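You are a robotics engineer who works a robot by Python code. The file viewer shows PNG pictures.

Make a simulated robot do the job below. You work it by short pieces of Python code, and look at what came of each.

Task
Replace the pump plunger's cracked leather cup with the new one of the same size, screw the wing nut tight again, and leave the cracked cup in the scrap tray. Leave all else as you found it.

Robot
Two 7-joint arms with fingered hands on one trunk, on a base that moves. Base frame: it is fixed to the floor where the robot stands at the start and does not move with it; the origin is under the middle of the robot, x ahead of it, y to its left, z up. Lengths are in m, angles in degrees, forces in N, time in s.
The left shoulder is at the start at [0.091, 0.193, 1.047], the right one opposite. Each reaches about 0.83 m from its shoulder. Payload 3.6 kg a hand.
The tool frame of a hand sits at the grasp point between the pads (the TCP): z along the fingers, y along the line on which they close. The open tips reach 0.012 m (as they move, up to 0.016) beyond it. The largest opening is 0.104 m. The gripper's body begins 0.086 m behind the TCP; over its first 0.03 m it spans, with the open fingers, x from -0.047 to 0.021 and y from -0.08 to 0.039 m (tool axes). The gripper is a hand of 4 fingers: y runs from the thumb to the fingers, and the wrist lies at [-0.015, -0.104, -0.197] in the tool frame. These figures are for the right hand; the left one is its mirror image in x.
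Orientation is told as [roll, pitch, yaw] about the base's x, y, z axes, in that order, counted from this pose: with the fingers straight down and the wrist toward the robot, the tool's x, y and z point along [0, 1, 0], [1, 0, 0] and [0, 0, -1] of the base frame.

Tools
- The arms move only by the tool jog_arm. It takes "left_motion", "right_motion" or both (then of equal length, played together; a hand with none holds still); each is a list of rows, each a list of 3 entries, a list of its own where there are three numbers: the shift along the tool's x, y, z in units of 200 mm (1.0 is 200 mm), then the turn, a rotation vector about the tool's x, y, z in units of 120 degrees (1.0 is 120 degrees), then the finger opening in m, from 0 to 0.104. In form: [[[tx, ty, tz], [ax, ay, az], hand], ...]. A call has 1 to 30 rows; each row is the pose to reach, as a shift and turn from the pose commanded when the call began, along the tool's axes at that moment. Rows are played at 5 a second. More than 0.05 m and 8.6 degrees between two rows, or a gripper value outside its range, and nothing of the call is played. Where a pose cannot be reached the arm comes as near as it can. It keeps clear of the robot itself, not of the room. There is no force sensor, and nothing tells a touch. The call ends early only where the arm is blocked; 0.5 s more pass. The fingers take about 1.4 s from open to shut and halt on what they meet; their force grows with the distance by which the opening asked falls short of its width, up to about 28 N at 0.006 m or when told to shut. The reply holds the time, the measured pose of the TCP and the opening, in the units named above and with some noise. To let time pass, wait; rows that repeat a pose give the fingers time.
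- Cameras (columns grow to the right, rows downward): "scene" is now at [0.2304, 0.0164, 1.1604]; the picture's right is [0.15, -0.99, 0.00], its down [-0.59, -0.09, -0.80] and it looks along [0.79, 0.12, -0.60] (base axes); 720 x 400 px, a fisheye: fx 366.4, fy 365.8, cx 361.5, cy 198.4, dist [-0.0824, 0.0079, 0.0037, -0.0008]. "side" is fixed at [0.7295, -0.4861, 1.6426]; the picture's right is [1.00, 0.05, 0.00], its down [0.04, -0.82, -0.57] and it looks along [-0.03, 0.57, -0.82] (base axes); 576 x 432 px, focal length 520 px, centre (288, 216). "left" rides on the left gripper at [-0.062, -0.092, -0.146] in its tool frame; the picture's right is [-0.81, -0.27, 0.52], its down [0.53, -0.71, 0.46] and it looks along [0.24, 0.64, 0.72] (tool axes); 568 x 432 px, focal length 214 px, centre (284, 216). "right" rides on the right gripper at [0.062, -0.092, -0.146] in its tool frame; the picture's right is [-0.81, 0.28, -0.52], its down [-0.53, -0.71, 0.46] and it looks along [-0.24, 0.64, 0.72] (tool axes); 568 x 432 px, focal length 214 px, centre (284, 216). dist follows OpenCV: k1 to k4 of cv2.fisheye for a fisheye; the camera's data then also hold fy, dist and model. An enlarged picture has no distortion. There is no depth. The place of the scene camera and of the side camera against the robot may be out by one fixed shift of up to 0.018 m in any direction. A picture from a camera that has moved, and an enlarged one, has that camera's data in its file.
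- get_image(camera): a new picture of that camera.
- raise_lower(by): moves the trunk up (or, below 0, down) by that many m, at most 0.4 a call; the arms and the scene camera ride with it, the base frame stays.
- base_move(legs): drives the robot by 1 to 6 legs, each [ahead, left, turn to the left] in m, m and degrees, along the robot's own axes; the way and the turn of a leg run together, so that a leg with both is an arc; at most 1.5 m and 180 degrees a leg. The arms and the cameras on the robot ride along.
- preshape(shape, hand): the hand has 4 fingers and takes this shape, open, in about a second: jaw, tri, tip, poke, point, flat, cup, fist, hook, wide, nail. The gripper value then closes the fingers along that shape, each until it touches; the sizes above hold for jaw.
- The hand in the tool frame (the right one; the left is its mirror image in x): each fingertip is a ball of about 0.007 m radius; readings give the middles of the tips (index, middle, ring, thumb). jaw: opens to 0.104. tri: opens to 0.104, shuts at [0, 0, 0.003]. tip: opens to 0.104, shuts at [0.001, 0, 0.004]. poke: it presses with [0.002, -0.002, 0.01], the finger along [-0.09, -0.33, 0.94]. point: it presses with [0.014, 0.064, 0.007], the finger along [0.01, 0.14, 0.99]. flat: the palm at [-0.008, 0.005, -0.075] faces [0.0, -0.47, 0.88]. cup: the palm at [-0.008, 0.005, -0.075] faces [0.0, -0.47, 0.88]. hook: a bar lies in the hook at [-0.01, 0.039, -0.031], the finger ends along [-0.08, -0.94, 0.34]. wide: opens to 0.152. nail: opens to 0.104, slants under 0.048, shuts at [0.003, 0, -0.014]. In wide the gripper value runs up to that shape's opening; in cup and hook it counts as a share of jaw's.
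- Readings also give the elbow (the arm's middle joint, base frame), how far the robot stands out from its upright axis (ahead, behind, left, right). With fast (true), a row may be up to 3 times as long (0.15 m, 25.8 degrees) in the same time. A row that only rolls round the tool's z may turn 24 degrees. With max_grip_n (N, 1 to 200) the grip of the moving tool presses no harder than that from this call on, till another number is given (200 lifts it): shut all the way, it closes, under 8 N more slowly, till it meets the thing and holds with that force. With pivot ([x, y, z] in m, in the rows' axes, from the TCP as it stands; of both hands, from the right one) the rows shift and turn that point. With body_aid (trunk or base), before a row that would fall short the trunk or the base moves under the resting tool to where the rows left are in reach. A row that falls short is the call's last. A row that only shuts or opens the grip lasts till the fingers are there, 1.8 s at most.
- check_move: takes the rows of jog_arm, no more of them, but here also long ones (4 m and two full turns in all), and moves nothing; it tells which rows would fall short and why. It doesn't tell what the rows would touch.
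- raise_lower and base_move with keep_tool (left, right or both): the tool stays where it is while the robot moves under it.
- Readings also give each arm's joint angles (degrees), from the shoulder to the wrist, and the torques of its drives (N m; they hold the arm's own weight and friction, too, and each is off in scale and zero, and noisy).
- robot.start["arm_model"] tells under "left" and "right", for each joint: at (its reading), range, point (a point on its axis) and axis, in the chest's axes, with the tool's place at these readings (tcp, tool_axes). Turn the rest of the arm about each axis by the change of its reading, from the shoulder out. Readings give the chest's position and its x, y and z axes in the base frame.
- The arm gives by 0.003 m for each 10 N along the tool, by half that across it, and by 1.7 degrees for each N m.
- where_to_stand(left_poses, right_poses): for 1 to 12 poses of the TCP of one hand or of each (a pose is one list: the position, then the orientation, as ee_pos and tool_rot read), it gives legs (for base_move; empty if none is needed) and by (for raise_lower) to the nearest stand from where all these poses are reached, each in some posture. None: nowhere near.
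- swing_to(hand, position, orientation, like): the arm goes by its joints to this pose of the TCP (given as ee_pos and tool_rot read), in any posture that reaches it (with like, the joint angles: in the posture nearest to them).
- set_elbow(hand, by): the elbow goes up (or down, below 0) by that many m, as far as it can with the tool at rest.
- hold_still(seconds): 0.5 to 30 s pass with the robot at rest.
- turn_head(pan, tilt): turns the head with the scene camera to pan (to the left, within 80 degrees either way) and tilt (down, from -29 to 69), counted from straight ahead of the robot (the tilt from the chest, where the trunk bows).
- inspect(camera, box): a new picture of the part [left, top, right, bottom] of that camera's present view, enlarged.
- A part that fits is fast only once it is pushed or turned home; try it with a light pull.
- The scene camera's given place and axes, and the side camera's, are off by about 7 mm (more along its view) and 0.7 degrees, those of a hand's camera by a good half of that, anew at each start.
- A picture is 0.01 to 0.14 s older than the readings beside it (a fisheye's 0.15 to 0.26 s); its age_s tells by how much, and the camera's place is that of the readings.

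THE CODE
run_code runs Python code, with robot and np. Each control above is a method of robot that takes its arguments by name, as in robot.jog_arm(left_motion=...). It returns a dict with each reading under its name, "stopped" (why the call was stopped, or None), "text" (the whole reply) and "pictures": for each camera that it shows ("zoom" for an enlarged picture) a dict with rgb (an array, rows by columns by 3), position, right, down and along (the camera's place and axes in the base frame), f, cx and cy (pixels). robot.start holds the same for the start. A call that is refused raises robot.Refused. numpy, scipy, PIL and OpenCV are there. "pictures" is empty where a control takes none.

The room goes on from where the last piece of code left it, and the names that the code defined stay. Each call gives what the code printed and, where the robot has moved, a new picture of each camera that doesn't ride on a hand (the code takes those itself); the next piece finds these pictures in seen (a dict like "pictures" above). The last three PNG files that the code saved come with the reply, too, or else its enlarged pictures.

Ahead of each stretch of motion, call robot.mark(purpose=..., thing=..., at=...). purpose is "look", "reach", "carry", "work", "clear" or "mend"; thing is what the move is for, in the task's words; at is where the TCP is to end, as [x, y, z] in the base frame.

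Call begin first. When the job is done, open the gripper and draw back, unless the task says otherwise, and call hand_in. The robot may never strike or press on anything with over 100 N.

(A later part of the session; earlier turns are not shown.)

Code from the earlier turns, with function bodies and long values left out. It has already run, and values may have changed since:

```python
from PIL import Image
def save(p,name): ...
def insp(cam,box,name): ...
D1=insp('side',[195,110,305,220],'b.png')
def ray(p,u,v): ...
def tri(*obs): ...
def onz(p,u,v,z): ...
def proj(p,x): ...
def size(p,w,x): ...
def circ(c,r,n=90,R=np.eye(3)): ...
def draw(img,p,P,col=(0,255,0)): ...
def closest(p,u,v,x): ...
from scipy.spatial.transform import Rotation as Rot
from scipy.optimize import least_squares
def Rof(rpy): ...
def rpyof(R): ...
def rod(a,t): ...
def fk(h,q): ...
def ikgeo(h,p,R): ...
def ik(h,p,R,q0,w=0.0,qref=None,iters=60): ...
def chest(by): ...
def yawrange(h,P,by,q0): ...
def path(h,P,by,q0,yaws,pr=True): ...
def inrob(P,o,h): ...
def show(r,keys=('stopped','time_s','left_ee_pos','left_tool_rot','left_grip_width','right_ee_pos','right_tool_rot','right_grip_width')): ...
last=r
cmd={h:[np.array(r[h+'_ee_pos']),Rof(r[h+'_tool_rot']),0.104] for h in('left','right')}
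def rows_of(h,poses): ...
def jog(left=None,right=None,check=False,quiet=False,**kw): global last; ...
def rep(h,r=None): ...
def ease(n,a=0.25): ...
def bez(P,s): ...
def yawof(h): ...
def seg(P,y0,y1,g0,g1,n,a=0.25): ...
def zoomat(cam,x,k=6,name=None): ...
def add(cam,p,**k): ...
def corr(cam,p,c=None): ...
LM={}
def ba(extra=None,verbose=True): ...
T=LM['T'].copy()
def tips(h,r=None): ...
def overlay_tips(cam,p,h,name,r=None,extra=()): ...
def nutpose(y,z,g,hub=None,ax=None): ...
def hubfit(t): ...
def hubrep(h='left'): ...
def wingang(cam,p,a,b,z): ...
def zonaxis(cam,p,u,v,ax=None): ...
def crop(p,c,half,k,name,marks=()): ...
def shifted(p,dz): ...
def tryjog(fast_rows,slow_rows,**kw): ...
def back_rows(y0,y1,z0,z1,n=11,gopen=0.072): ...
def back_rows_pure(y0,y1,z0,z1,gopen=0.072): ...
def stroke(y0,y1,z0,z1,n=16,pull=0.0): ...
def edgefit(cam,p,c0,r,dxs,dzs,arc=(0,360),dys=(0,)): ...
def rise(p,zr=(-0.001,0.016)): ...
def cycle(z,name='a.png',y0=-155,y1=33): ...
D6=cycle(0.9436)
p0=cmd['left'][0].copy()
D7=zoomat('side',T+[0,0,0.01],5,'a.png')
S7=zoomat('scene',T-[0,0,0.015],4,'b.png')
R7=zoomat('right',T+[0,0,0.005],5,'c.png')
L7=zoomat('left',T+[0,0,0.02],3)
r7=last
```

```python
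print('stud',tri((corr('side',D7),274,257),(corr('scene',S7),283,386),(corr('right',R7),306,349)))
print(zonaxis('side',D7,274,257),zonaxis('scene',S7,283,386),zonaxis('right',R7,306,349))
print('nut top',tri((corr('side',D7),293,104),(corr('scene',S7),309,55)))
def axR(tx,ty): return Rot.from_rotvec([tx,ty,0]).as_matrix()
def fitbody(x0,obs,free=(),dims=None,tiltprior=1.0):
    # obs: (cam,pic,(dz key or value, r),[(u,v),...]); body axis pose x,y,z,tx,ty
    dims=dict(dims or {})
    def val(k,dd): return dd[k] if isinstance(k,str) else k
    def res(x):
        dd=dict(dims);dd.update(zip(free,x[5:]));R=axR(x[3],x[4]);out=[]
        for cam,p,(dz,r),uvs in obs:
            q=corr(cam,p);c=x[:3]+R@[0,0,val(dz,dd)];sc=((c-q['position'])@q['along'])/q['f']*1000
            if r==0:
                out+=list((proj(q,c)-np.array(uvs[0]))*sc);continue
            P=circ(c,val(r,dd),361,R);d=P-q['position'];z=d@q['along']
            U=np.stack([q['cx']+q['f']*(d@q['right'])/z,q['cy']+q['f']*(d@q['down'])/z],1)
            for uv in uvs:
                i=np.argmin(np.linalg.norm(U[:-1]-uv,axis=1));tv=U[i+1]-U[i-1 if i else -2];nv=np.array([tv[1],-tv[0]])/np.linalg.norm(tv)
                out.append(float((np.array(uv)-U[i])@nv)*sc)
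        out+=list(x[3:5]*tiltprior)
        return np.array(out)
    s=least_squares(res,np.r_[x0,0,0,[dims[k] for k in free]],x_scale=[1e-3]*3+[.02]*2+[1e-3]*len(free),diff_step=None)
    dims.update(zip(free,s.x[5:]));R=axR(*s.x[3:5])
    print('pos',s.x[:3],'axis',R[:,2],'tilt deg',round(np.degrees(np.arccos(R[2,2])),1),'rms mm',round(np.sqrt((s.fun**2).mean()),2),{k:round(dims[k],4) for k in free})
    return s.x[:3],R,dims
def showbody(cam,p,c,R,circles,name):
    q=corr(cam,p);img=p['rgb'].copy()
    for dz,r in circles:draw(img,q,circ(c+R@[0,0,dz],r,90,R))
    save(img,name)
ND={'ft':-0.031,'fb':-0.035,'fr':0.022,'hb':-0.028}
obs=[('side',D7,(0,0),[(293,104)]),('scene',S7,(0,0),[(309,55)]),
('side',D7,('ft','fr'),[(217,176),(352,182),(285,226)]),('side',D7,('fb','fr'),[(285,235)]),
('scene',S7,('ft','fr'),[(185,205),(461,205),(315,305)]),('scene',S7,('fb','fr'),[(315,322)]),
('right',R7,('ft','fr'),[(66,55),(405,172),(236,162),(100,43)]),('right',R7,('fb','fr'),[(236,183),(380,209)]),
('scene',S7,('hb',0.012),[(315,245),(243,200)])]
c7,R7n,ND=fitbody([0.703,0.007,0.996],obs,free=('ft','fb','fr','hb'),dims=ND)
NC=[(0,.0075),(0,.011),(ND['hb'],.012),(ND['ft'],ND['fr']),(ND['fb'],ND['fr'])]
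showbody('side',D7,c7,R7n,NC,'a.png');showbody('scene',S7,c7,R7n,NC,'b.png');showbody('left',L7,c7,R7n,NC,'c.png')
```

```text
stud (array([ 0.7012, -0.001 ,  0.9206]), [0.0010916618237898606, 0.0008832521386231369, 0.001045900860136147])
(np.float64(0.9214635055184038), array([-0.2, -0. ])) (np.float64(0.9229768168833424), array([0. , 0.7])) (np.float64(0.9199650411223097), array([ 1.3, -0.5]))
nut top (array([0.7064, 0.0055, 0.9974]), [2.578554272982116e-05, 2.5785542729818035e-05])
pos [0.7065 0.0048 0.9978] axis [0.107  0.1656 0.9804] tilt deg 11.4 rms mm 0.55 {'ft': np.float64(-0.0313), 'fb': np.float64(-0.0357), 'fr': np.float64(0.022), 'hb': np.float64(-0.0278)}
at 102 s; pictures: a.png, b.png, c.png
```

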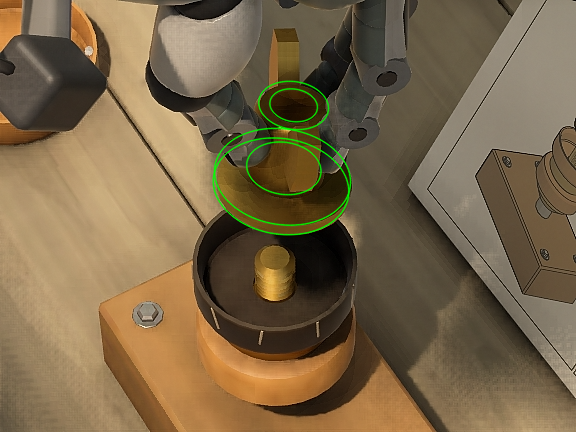

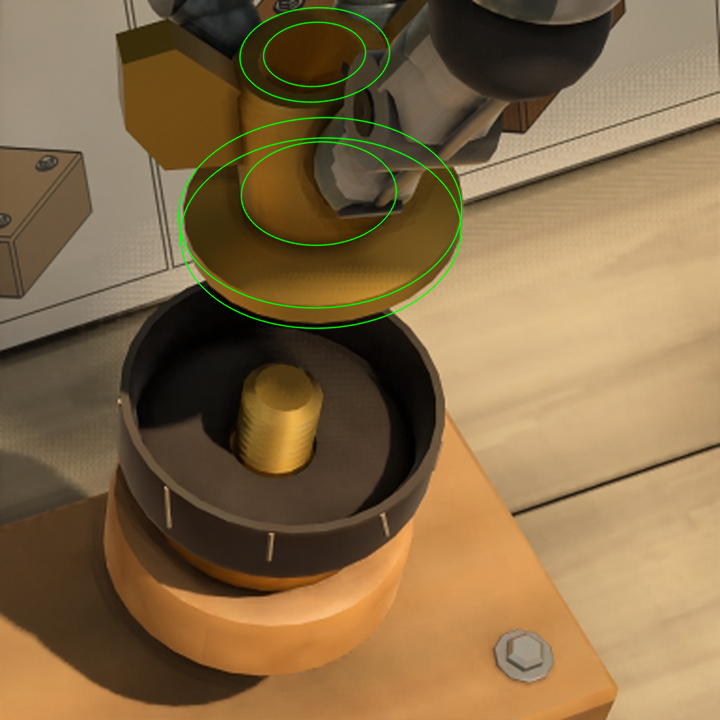

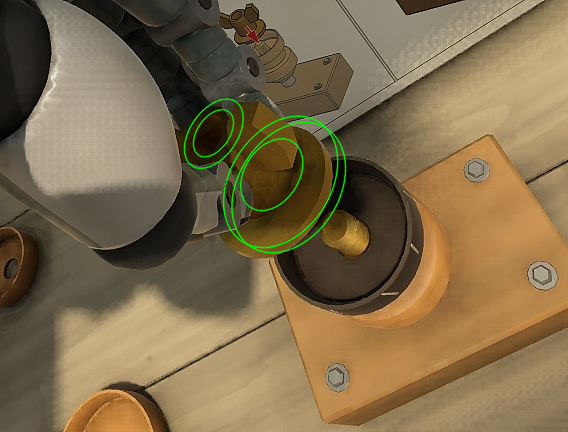

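```python
from scipy.spatial.transform import Slerp
def segR(P,Ra,Rb,g0,g1,n,a=0.25,rs=1.0):
    sl=Slerp([0,1],Rot.from_matrix([Ra,Rb]))
    return [(bez(P,s),sl(min(1,s/rs)).as_matrix(),g0+(g1-g0)*s) for s in ease(n,a)]
ZTAB=0.7975
pm=np.array(r7['left_ee_pos']);bot=c7+R7n@[0,0,ND['fb']]
Rz=Rot.from_euler('z',-13,degrees=True).as_matrix()
Rfix=Rot.from_rotvec(Rot.from_matrix(R7n).as_rotvec()*-0.9).as_matrix()
Rn=Rz@Rfix@cmd['left'][1]
SPOT=np.array([0.665,0.208,ZTAB])
pe=SPOT+Rz@Rfix@(pm-bot);print(pe,rpyof(Rn))
P=segR([cmd['left'][0],[0.69,0.15,1.02],[pe[0],pe[1],0.99],pe+[0,0,0.012]],cmd['left'][1],Rn,0,0,15,0.3,0.85)
jog(P+[(pe,Rn,0)],check=True)
robot.mark(purpose='carry',thing='wing nut',at=[float(x) for x in pe])
r=jog(P);hubrep()
D8=zoomat('side',SPOT+[0,0,0.03],6,'a.png');S8=zoomat('scene',SPOT+[0,0,0.03],4,'b.png');L8=zoomat('left',SPOT+[0,0,0.03],4,'c.png')
```

```text
[0.6606 0.2057 0.826 ] [ 4.2202 -9.3327 19.6554]
every row is in reach
left fingertips at the last pose, as now bent (base frame): [[0.67, 0.199, 0.823], [0.678, 0.221, 0.823], [0.64, 0.22, 0.892], [0.649, 0.211, 0.825]]
left t 105.7 pos [0.6625, 0.2054, 0.837] err mm [ 1.9 -0.3 -1. ] rot [4.3, -9.3, 19.7] cmd [ 4.2 -9.3 19.7] grip 0.0
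   tips [[-0.0073, 0.0017, 0.0014], [0.01, -0.0104, -0.0047], [0.0249, -0.0038, -0.0663], [-0.0222, 0.0067, -0.0051]] 
   q [112.3, 38.0, -122.8, 129.3, 19.0, -85.2, 113.4] tau [12.4, 0.65, 5.73, 2.04, -0.95, -0.5, 0.12]
   circle in tool [-35.1 -56.5] r 64.5 in base [0.6222 0.1538 0.8253]
at 106 s; pictures: scene, side, a.png, b.png, c.png
```

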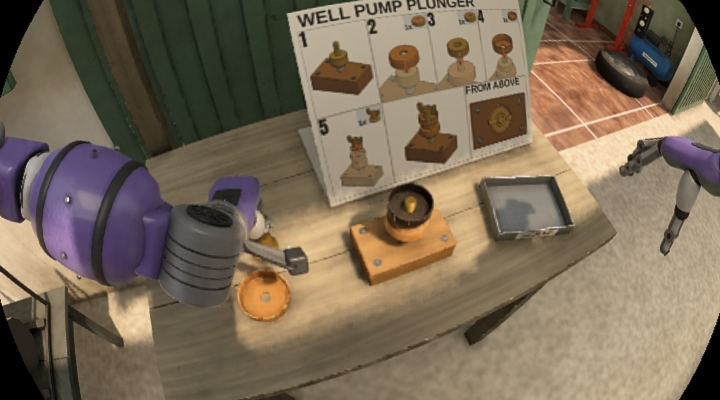

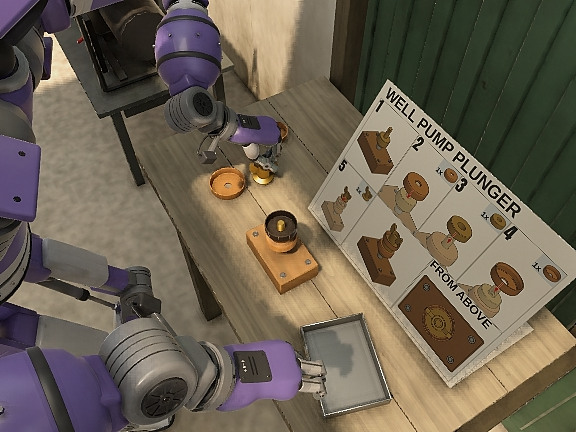

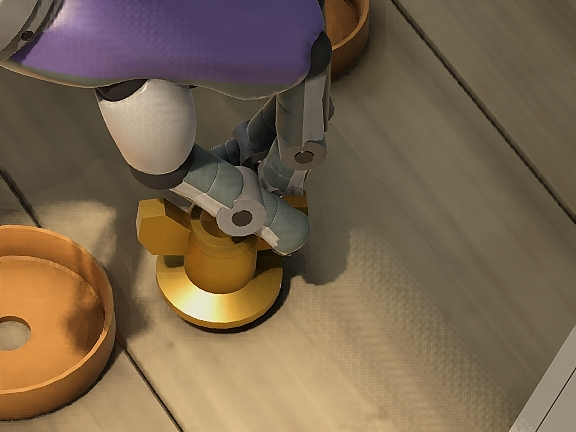

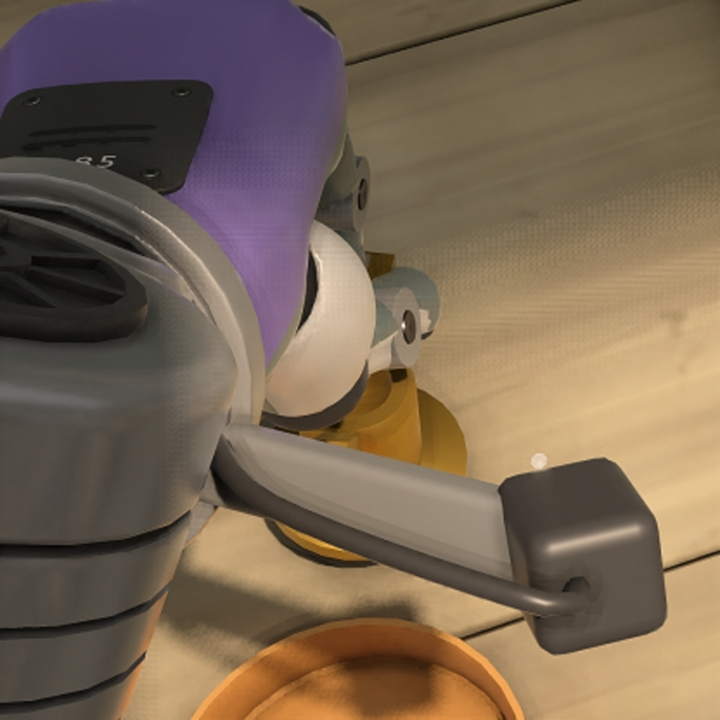

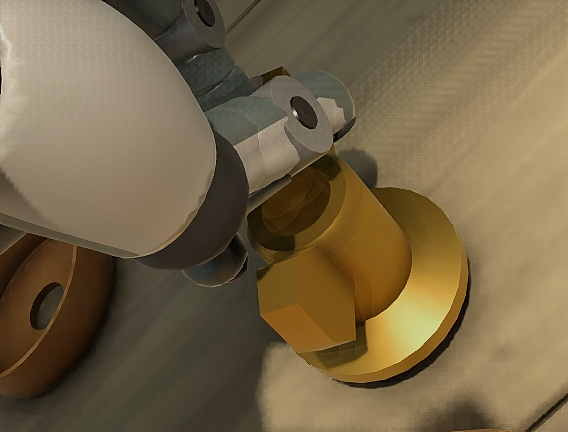

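```python
R8=zoomat('right',SPOT+[0,0,0.03],6,'b.png')
obs=[('left',L8,(0,0),[(295,205)]),
('side',D8,('ft','fr'),[(156,272),(284,276),(220,321)]),('side',D8,('fb','fr'),[(220,329)]),
('left',L8,('ft','fr'),[(461,262),(370,374),(400,189)]),('left',L8,('fb','fr'),[(468,268),(370,384)]),
('side',D8,('hb',0.012),[(220,294),(184,262),(256,265)])]
c8,R8n,_=fitbody([0.655,0.2,0.833],obs,dims=ND)
print('bottom',c8+R8n@[0,0,ND['fb']])
wingang('side',D8,(151,208),(297,200),c8[2]+0.011)
print(tips('left'))
crop(D8,(265,210),70,6,'a.png');crop(L8,(290,110),100,4,'c.png')
```

```text
pos [0.654  0.1917 0.8404] axis [ 0.0875 -0.0632  0.9942] tilt deg 6.2 rms mm 0.76 {}
bottom [0.6508 0.1939 0.8049]
wing dir 7.1 span 0.0487 mid [0.6545 0.186  0.8514]
[[0.6668 0.1993 0.8354]
 [0.6488 0.2107 0.8407]
 [0.6419 0.2191 0.9035]
 [0.6758 0.1862 0.8415]]
at 106 s; pictures: b.png, a.png, c.png
```

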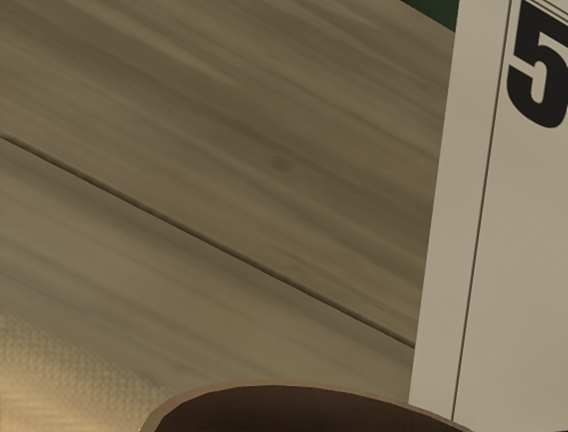

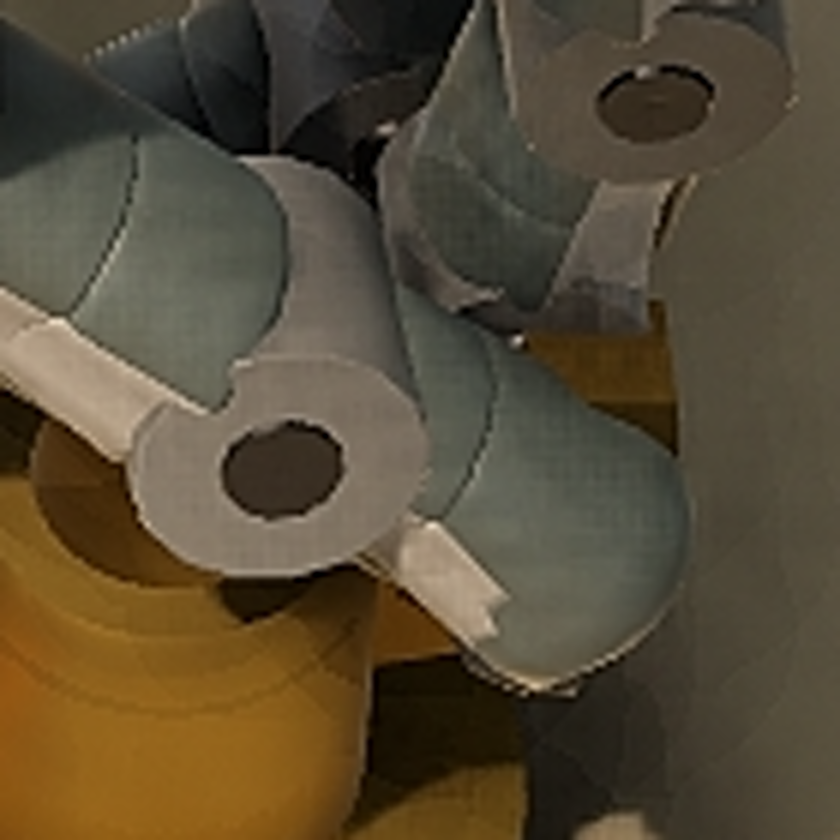

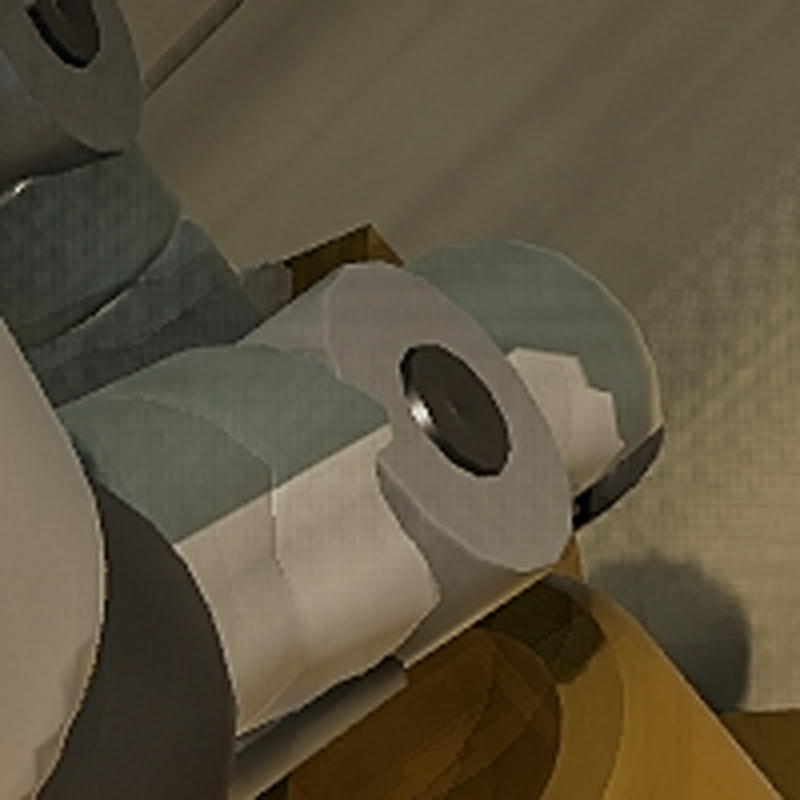

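```python
print(crop(D8,(220,270),80,5,'a.png'),crop(L8,(360,270),125,3,'b.png'))
overlay_tips('left',L8,'left','c.png',extra=[circ(c8+R8n@[0,0,dz],r,90,R8n) for dz,r in NC]+[circ(LM['small'],0.007)])
```

```text
(140, 190) (235, 145)
at 106 s; pictures: a.png, b.png, c.png
```

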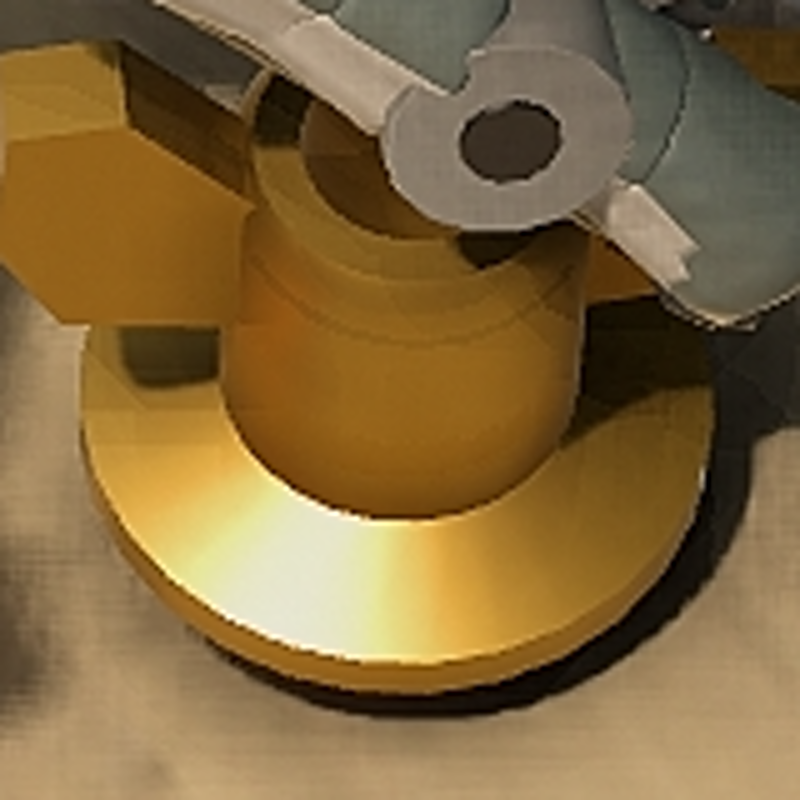

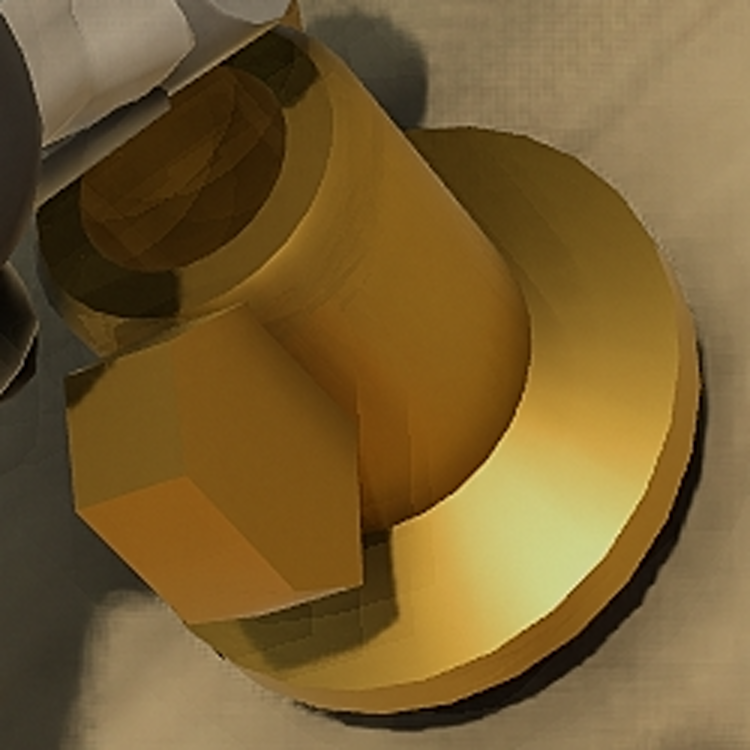

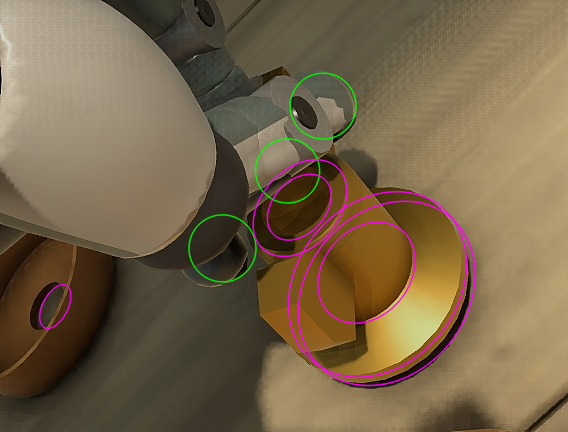

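```python
def un(o,k,pts): return [(o[0]+u/k,o[1]+v/k) for u,v in pts]
a=lambda pts:un((140,190),5,pts);b=lambda pts:un((235,145),3,pts)
obs=[('side',D8,(0,0.0075),a([(300,140),(340,213),(420,240)])),('side',D8,(0,0.011),a([(250,140),(300,240),(415,283)])),
('side',D8,('hb',0.012),a([(222,390),(280,485),(400,520),(520,483),(578,400)])),
('side',D8,('ft','fr'),a([(81,400),(160,590),(400,662),(620,590),(715,400)])),('side',D8,('fb','fr'),a([(240,655),(400,694),(560,655)])),
('left',L8,(0,0.0075),b([(80,205),(150,271),(240,225),(286,135),(240,68)])),('left',L8,(0,0.011),b([(40,225),(140,319),(270,258),(333,125)])),
('left',L8,('hb',0.012),b([(395,526),(490,455),(531,350)])),
('left',L8,('ft','fr'),b([(460,127),(620,195),(678,345),(630,515),(500,650),(360,689)])),('left',L8,('fb','fr'),b([(699,380),(640,565),(520,672),(390,712)]))]
c8,R8n,ND2=fitbody([0.655,0.2,0.833],obs,dims=ND,free=('ft','fb','fr','hb'))
print('bottom',c8+R8n@[0,0,ND2['fb']])
q=corr('left',L8);print('small cup hole',onz(q,47,306,0.8008),tri((q,47,306),(corr('side',D1),387,98)))
```

```text
pos [0.6533 0.1885 0.8436] axis [ 0.0544 -0.1543  0.9865] tilt deg 9.4 rms mm 0.98 {'ft': np.float64(-0.0337), 'fb': np.float64(-0.0379), 'fr': np.float64(0.0219), 'hb': np.float64(-0.0314)}
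bottom [0.6512 0.1944 0.8062]
small cup hole [0.6685 0.3198 0.8008] (array([0.6675, 0.3155, 0.8025]), [0.001260296122840092, 0.0012602961228402017])
at 106 s; pictures: none, as the robot has not moved
```

```python
for cam in('left','side'):
    c,R,d=fitbody([0.655,0.2,0.833],[o for o in obs if o[0]==cam],dims=ND,free=('ft','hb'))
    print(cam,'bottom',c+R@[0,0,ND['fb']])
D9=zoomat('side',SPOT+[0,0,0.03],6,'a.png');L9=zoomat('left',SPOT+[0,0,0.03],4,'c.png')
print(D9['cx'],D8['cx'],L9['position'],L8['position'])
```

```text
pos [0.6531 0.1896 0.8441] axis [ 0.0767 -0.1236  0.9894] tilt deg 8.4 rms mm 0.12 {'ft': np.float64(-0.0317), 'hb': np.float64(-0.0294)}
left bottom [0.6503 0.1941 0.8087]
pos [0.6538 0.1855 0.8446] axis [ 0.0818 -0.1444  0.9861] tilt deg 9.6 rms mm 0.27 {'ft': np.float64(-0.0323), 'hb': np.float64(-0.0299)}
side bottom [0.6508 0.1906 0.8094]
369.0 369.0 [0.5781 0.0989 0.9635] [0.5781 0.0989 0.9635]
at 106 s; pictures: a.png, c.png
```

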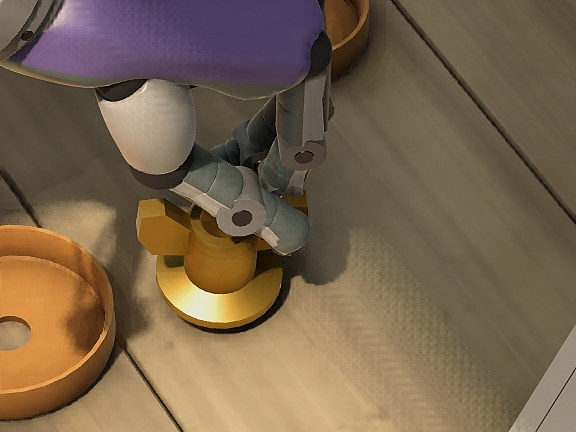

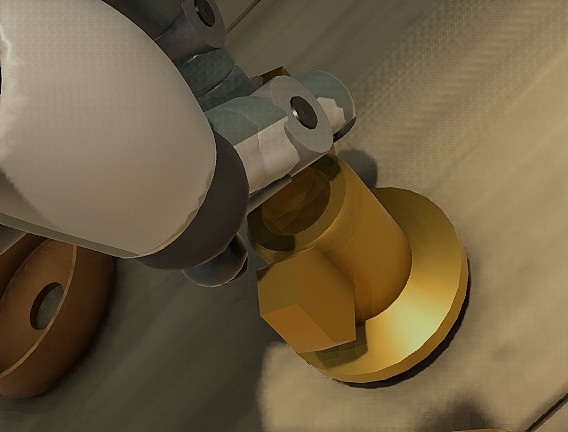

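```python
botn=np.array([0.6505,0.193,0.8085]);axn=np.array([0.078,-0.13,0.988]);axn/=np.linalg.norm(axn)
rv=np.cross(axn,[0,0,1]);Rfix=Rot.from_rotvec(rv/np.linalg.norm(rv)*np.arcsin(np.linalg.norm(rv)))
p0,Rc0=cmd['left'][0].copy(),cmd['left'][1].copy()
P=[]
for s in(0.2,0.5,0.8,1.0):
    Rs=Rot.from_rotvec(Rfix.as_rotvec()*s).as_matrix()
    P.append((botn+Rs@(p0-botn)+[0,0,-0.0105*s],Rs@Rc0,0.0))
print(P[-1][0],rpyof(P[-1][1]))
robot.mark(purpose='carry',thing='wing nut',at=[float(x) for x in P[-1][0]])
r=jog(P)
D9=zoomat('side',SPOT+[0,0,0.03],6,'a.png');L9=zoomat('left',SPOT+[-0.01,-0.01,0.025],4,'c.png')
```

```text
[0.6583 0.2095 0.8263] [ -4.4922 -10.9317  21.1911]
left t 107.0 pos [0.6593, 0.2083, 0.8293] err mm [ 1.  -1.2  3. ] rot [-4.7, -11.1, 21.2] cmd [ -4.5 -10.9  21.2] grip 0.0
   tips [[-0.0073, 0.0006, 0.0023], [0.01, -0.0104, -0.0047], [0.0249, -0.0038, -0.0663], [-0.0219, 0.0082, -0.0048]] 
   q [108.8, 44.6, -123.5, 130.4, 8.4, -78.0, 118.5] tau [10.38, 0.61, 4.33, 2.11, -0.09, -0.24, -0.04]
at 107 s; pictures: scene, side, a.png, c.png
```

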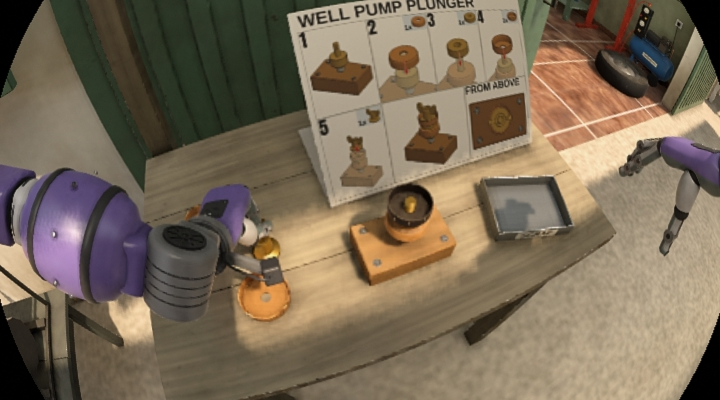

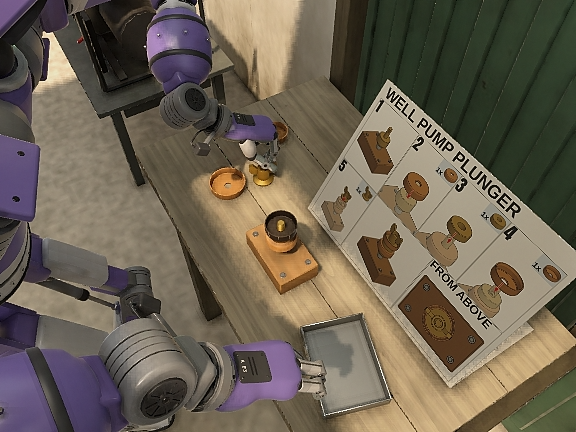

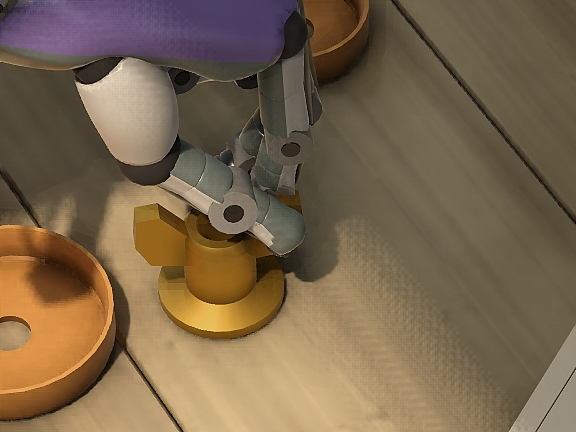

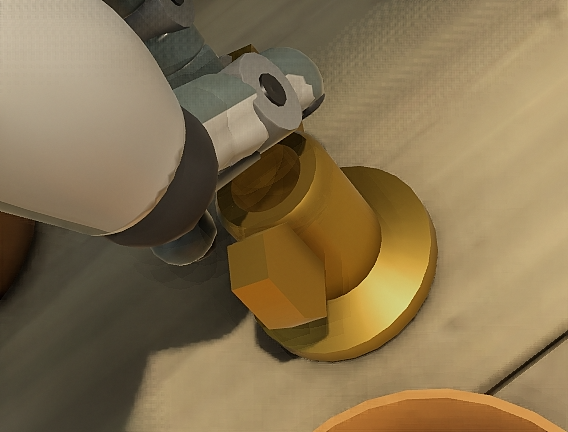

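```python
p0,Rc0=cmd['left'][0].copy(),cmd['left'][1].copy()
xh=Rof([0,0,21])[:,0];yh=Rof([0,0,21])[:,1]
P=[(p0+xh*dx/1000+yh*dy/1000+[0,0,dz/1000],Rc0,g) for dx,dy,dz,g in((0,4,4,0.012),(-3,11,9,0.028),(-8,17,19,0.043),(-11,21,33,0.058),(-8,22,50,0.07))]
NEW=np.array([0.668,0.318,0.801]);YC=10.0
P+=segR([P[-1][0],P[-1][0]+[0,0.015,0.035],[0.668,0.31,0.91],[0.668,0.318,0.868]],Rc0,Rof([0,0,YC]),0.075,0.085,7,0.2)
jog(P,check=True)
robot.mark(purpose='clear',thing='wing nut',at=[0.668,0.318,0.868])
r=jog(P)
D10=zoomat('side',[0.655,0.25,0.82],4,'a.png');L10=zoomat('left',NEW+[0,0,0.01],3,'b.png');save(robot.get_image(camera='left')['pictures']['left'],'c.png');r10=last
```

```text
every row is in reach
left fingertips at the last pose, as now bent (base frame): [[0.669, 0.311, 0.866], [0.657, 0.326, 0.873], [0.66, 0.342, 0.934], [0.68, 0.298, 0.873]]
left t 109.9 pos [0.6679, 0.3173, 0.867] err mm [-0.1 -0.7 -1. ] rot [0.1, 0.1, 10.0] cmd [ 0.  0. 10.] grip 0.0867
   tips [[-0.009, 0.0496, 0.0035], [0.0079, 0.0493, 0.0041], [0.0249, -0.0064, -0.0552], [0.0009, -0.0499, 0.0036]] 
   q [124.7, 63.1, -124.0, 122.2, 37.8, -50.2, 77.8] tau [11.04, -0.98, 6.9, 1.41, -0.54, -0.01, 0.05]
at 110 s; pictures: scene, side, a.png, b.png, c.png
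```

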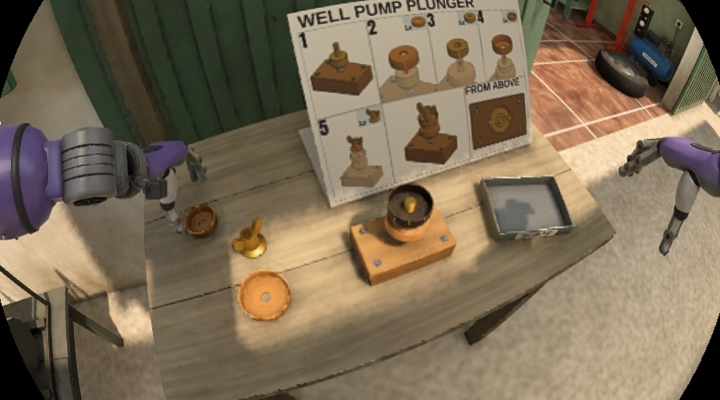

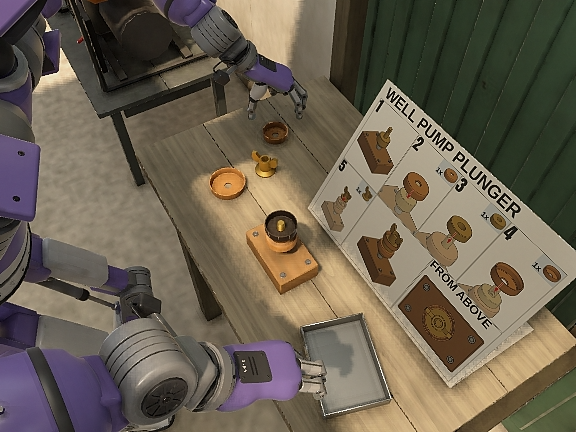

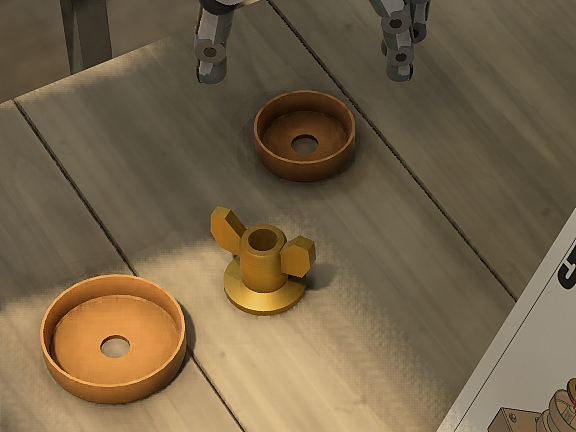

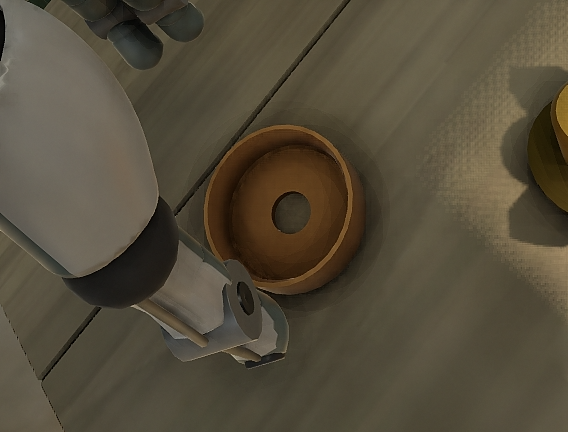

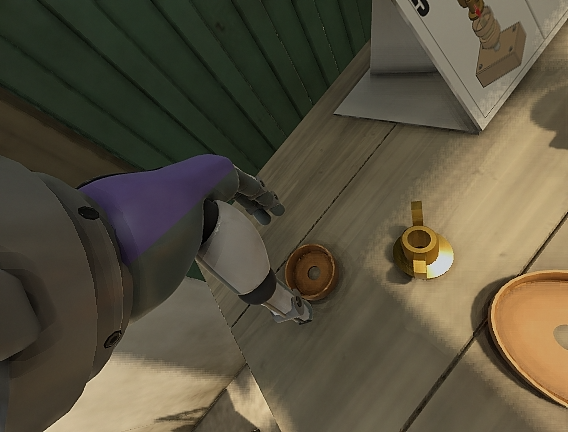

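```python
L11=zoomat('left',[0.655,0.205,0.82],3);S11=zoomat('scene',[0.66,0.26,0.815],2.6);D11=zoomat('side',[0.66,0.26,0.815],6)
save(L11,'n1.png');save(S11,'n2.png');save(D11,'n3.png')
OLD=np.array([0.7005,-0.001,0.915])
Rp=seg([cmd['right'][0],[0.715,-0.1,1.01],[0.7005,-0.001,1.0],[0.7005,-0.001,0.965]],20,15,0.104,0.085,12)
jog(right=Rp+[(OLD,Rof([0,0,15]),0.08)],check=True)
robot.mark(purpose='reach',thing='cracked leather cup',at=[float(x) for x in OLD])
r=robot.preshape(shape='tri',hand='right')
r=jog(right=Rp)
R12=zoomat('right',OLD-[0,0,0.03],3,'a.png');S12=zoomat('scene',OLD+[0,0,0.01],3,'b.png');r12=last
Image.fromarray(np.vstack([L11['rgb'],D11['rgb'][:,:568]])).save('c.png')
```

```text
every row is in reach
right fingertips at the last pose, as now bent (base frame): [[0.755, 0.021, 0.912], [0.76, 0.004, 0.911], [0.765, -0.012, 0.915], [0.643, -0.015, 0.913]]
right t 112.2 pos [0.7083, -0.1462, 1.0017] err mm [   7.8 -145.2   36.7] rot [0.1, 0.3, 18.8] cmd [ 0.  0. 15.] grip 0.0955
   tips [[0.0092, 0.0551, 0.0037], [-0.0092, 0.0558, 0.0043], [-0.0255, -0.0077, -0.0539], [-0.0008, -0.0563, 0.0027]] 
   q [78.7, 78.6, -45.1, 143.7, -119.4, 80.2, -121.3] tau [7.07, 9.19, 3.84, -1.16, -0.55, -0.61, 0.18]
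!! time_s: 112.2
left_ee_pos: [0.6675, 0.3169, 0.8675]
left_tool_rot: [0.1, 0.0, 10.0]
left_grip_width: 0.087
left_shape: tri
left_fingertips: [[-0.009, 0.0496, 0.0035], [0.0079, 0.0493, 0.0041], [0.0249, -0.0064, -0.0552], [0.0009, -0.0499, 0.0036]]
left_joint angles: [124.7, 63.1, -123.9, 122.3, 37.7, -50.3, 77.9]
left_joint torques: [10.98, -0.37, 6.46, 1.12, -0.53, 0.09, 0.08]
left_elbow: [0.3622, 0.4783, 1.1901]
right_ee_pos: [0.7083, -0.1462, 1.0017]
right_tool_rot: [0.1, 0.3, 18.8]
right_grip_width: 0.0955
right_shape: tri
right_fingertips: [[0.0092, 0.0551, 0.0037], [-0.0092, 0.0558, 0.0043], [-0.0255, -0.0077, -0.0539], [-0.0008, -0.0563, 0.0027]]
right_joint angles: [78.7, 78.6, -45.1, 143.7, -119.4, 80.2, -121.3]
right_joint torques: [7.07, 9.19, 3.84, -1.16, -0.55, -0.61, 0.18]
right_elbow: [0.5256, -0.464, 1.1505]
right hand out of reach, approached as far as the arm can: row 5 (row 5: joint 4 at its end (1 is at the shoulder); short by 0.037 m and 1.0 degrees)
right joints allow a turn about the tool's z of: [0.0, -30.0]
trunk travel left (down, up): [-0.415, 0.121]
robot x, y, heading: [0.2565, -0.0272, 15.2]
stands out: [0.559, 0.26, 0.534, 0.563]
chest position: [0.3049, -0.012, 1.1929]
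chest axes: [[0.8618, 0.232, -0.451], [-0.2599, 0.9656, 0.0002], [0.4356, 0.117, 0.8925]]
head pan, tilt: [-3.0, 53.9]
at 112 s; pictures: scene, side, a.png, b.png, c.png
```

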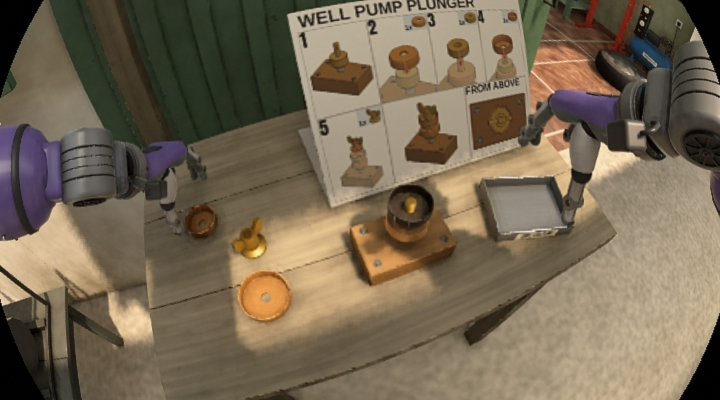

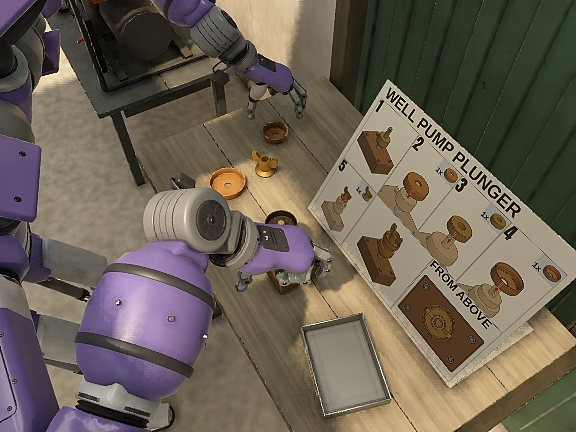

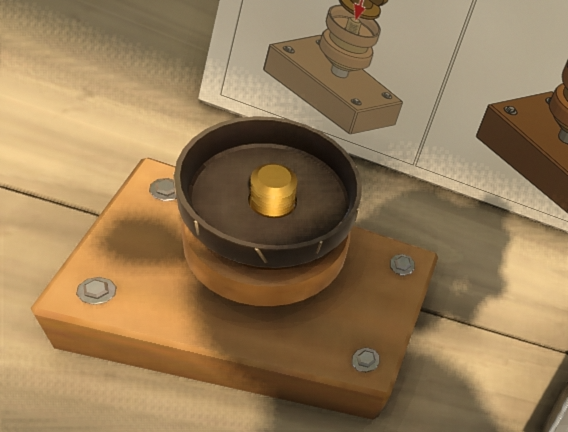

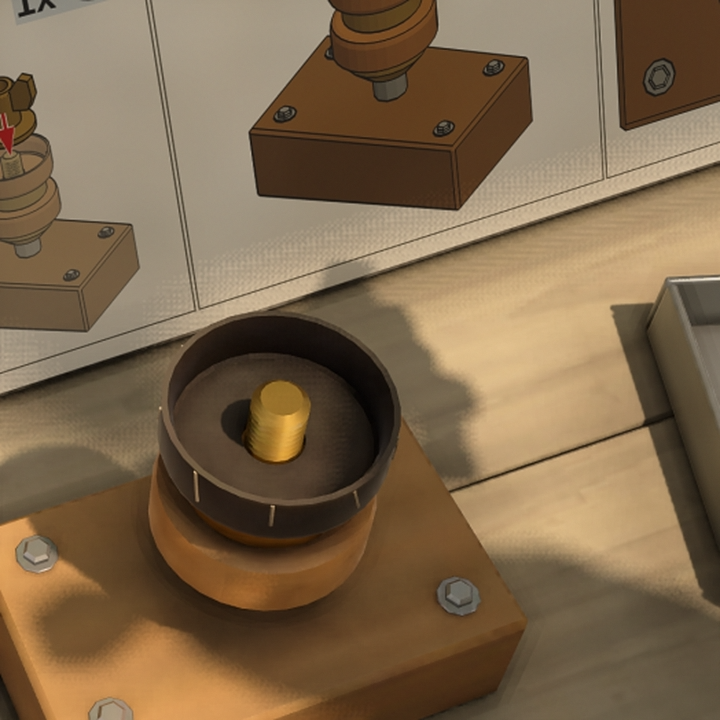

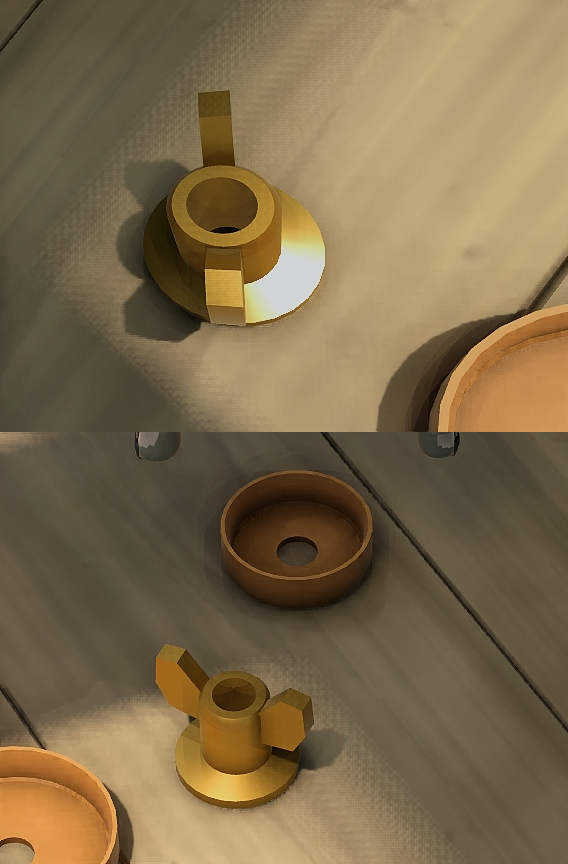

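```python
def resync(h):
    cmd[h][0]=np.array(last[h+'_ee_pos']);cmd[h][1]=Rof(last[h+'_tool_rot'])
resync('right')
add('right',R12,stud=(273,177),FL=(165,187),NL=(96,288),NR=(366,358),FR=(402,264))
add('scene',S12,stud=(280,397),FL=(36,552),NR=(459,594))
add('side',D7,stud=(274,257),NL=(147,312))
add('left',L7,stud=(335,226),FR=(477,170),NR=(542,274),NL=(337,376))
add('left',L10,small=(291,212));add('side',D11,small=(297,118),nut=(236,259));add('left',L11,nut=(223,204))
ba()
wingang('left',L11,(214,103),(224,280),LM['nut'][2]+0.011)
print(onz(corr('right',R12),273,177,LM['stud'][2]))
```

```text
scene [14.3 -5.1  6.7] [ 0.02  0.05 -0.71]
side [ 6.9  6.8 -7. ] [ 0.1   0.1  -0.04]
left [ 2.   2.7 -3.9] [ 0.07 -0.02 -0.34]
right [ 5.1 -2.3  2.4] [ 0.43 -0.16 -0.22]
FL [0.6939 0.0551 0.8418] [0.3 0.3 1.8]
FR [ 0.7493 -0.0284  0.8416] [0.4 0.3 1.9]
NL [0.6509 0.0265 0.8412] [0.3 0.4 1.7]
NR [ 0.7061 -0.0572  0.8422] [0.4 0.3 1.9]
T [ 0.7004 -0.0009  0.9407] [0.3 0.3 1.7]
big [0.5797 0.1674 0.8014] [1.2 1.  2.1]
nut [0.6536 0.2155 0.8356] [0.8 0.6 2.3]
small [0.6676 0.3159 0.8021] [0.8 0.7 2.4]
stud [ 0.7    -0.0012  0.9213] [0.5 0.6 2. ]
rms 0.6392732540054392 [('right', 'T', array([0.8, 2. ])), ('right', 'NL', array([ 2.4, -0. ]))]
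wing dir 157.5 span 0.046 mid [0.6538 0.2157 0.8466]
[ 0.6997 -0.0018  0.9213]
at 112 s; pictures: none, as the robot has not moved
```

```python
OLD=np.array([0.6998,-0.0012,0.9155]);YR=12.0
Rp=segR([cmd['right'][0],[0.755,-0.07,0.995],[0.705,0.003,1.01],[0.6998,-0.0012,0.99],[0.6998,-0.0012,0.945]],cmd['right'][1],Rof([0,0,YR]),0.095,0.085,11)
jog(right=Rp+[(OLD,Rof([0,0,YR]),0.08)],check=True)
c=np.array(last['chest position'])+np.array(last['chest axes']).T@[0.02,-0.1926,0]
print([round(np.linalg.norm(p+R@[-0.015,-0.104,-0.197]-c),3) for p,R,g in Rp])
```

```text
every row is in reach
right fingertips at the last pose, as now bent (base frame): [[0.755, 0.02, 0.912], [0.759, 0.002, 0.912], [0.701, -0.026, 0.971], [0.648, -0.012, 0.913]]
[np.float64(0.25), np.float64(0.26), np.float64(0.269), np.float64(0.275), np.float64(0.278), np.float64(0.279), np.float64(0.278), np.float64(0.278), np.float64(0.278), np.float64(0.279), np.float64(0.28)]
at 112 s; pictures: scene, side
```

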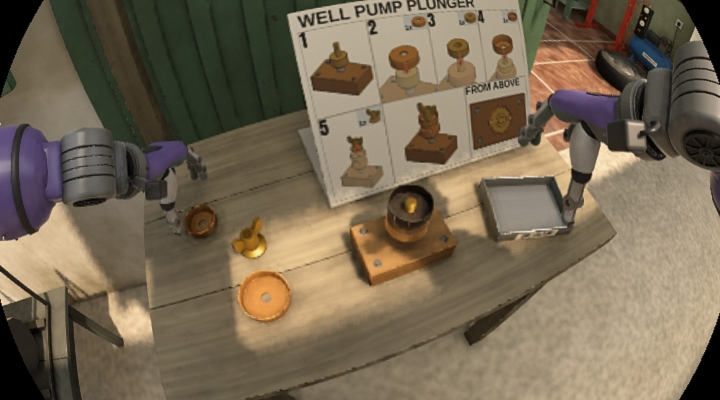

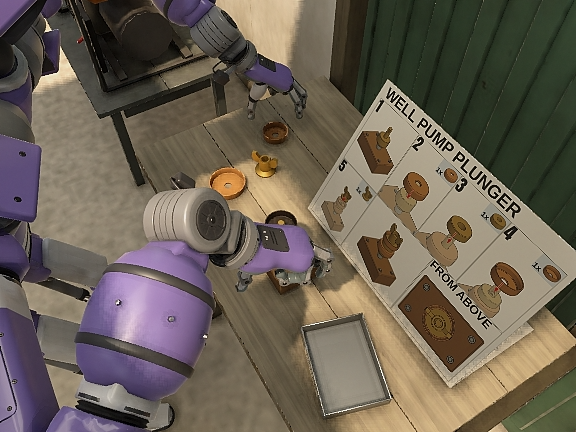

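```python
robot.mark(purpose='reach',thing='cracked leather cup',at=[float(x) for x in OLD])
r=jog(right=Rp)
R13=zoomat('right',OLD-[0,0,0.01],2.6);S13=zoomat('scene',OLD+[0,0,0.01],3)
ex=[circ(LM['stud'],0.0045),circ(LM['stud']+[0,0,-0.003],0.028)]
overlay_tips('right',R13,'right','a.png',extra=ex);overlay_tips('scene',S13,'right','b.png',extra=ex)
```

```text
right t 114.8 pos [0.7017, -0.0006, 0.944] err mm [ 1.9  0.6 -1. ] rot [-0.1, 0.1, 11.9] cmd [ 0.  0. 12.] grip 0.0852
   tips [[0.0093, 0.0511, 0.004], [-0.0088, 0.0498, 0.004], [-0.0255, -0.0077, -0.0539], [0.0002, -0.0503, 0.0034]] 
   q [90.8, 42.3, -71.4, 135.8, -141.1, 102.1, -96.8] tau [11.9, 1.96, 4.24, 0.21, -0.76, -0.33, 0.17]
at 115 s; pictures: scene, side, a.png, b.png
```

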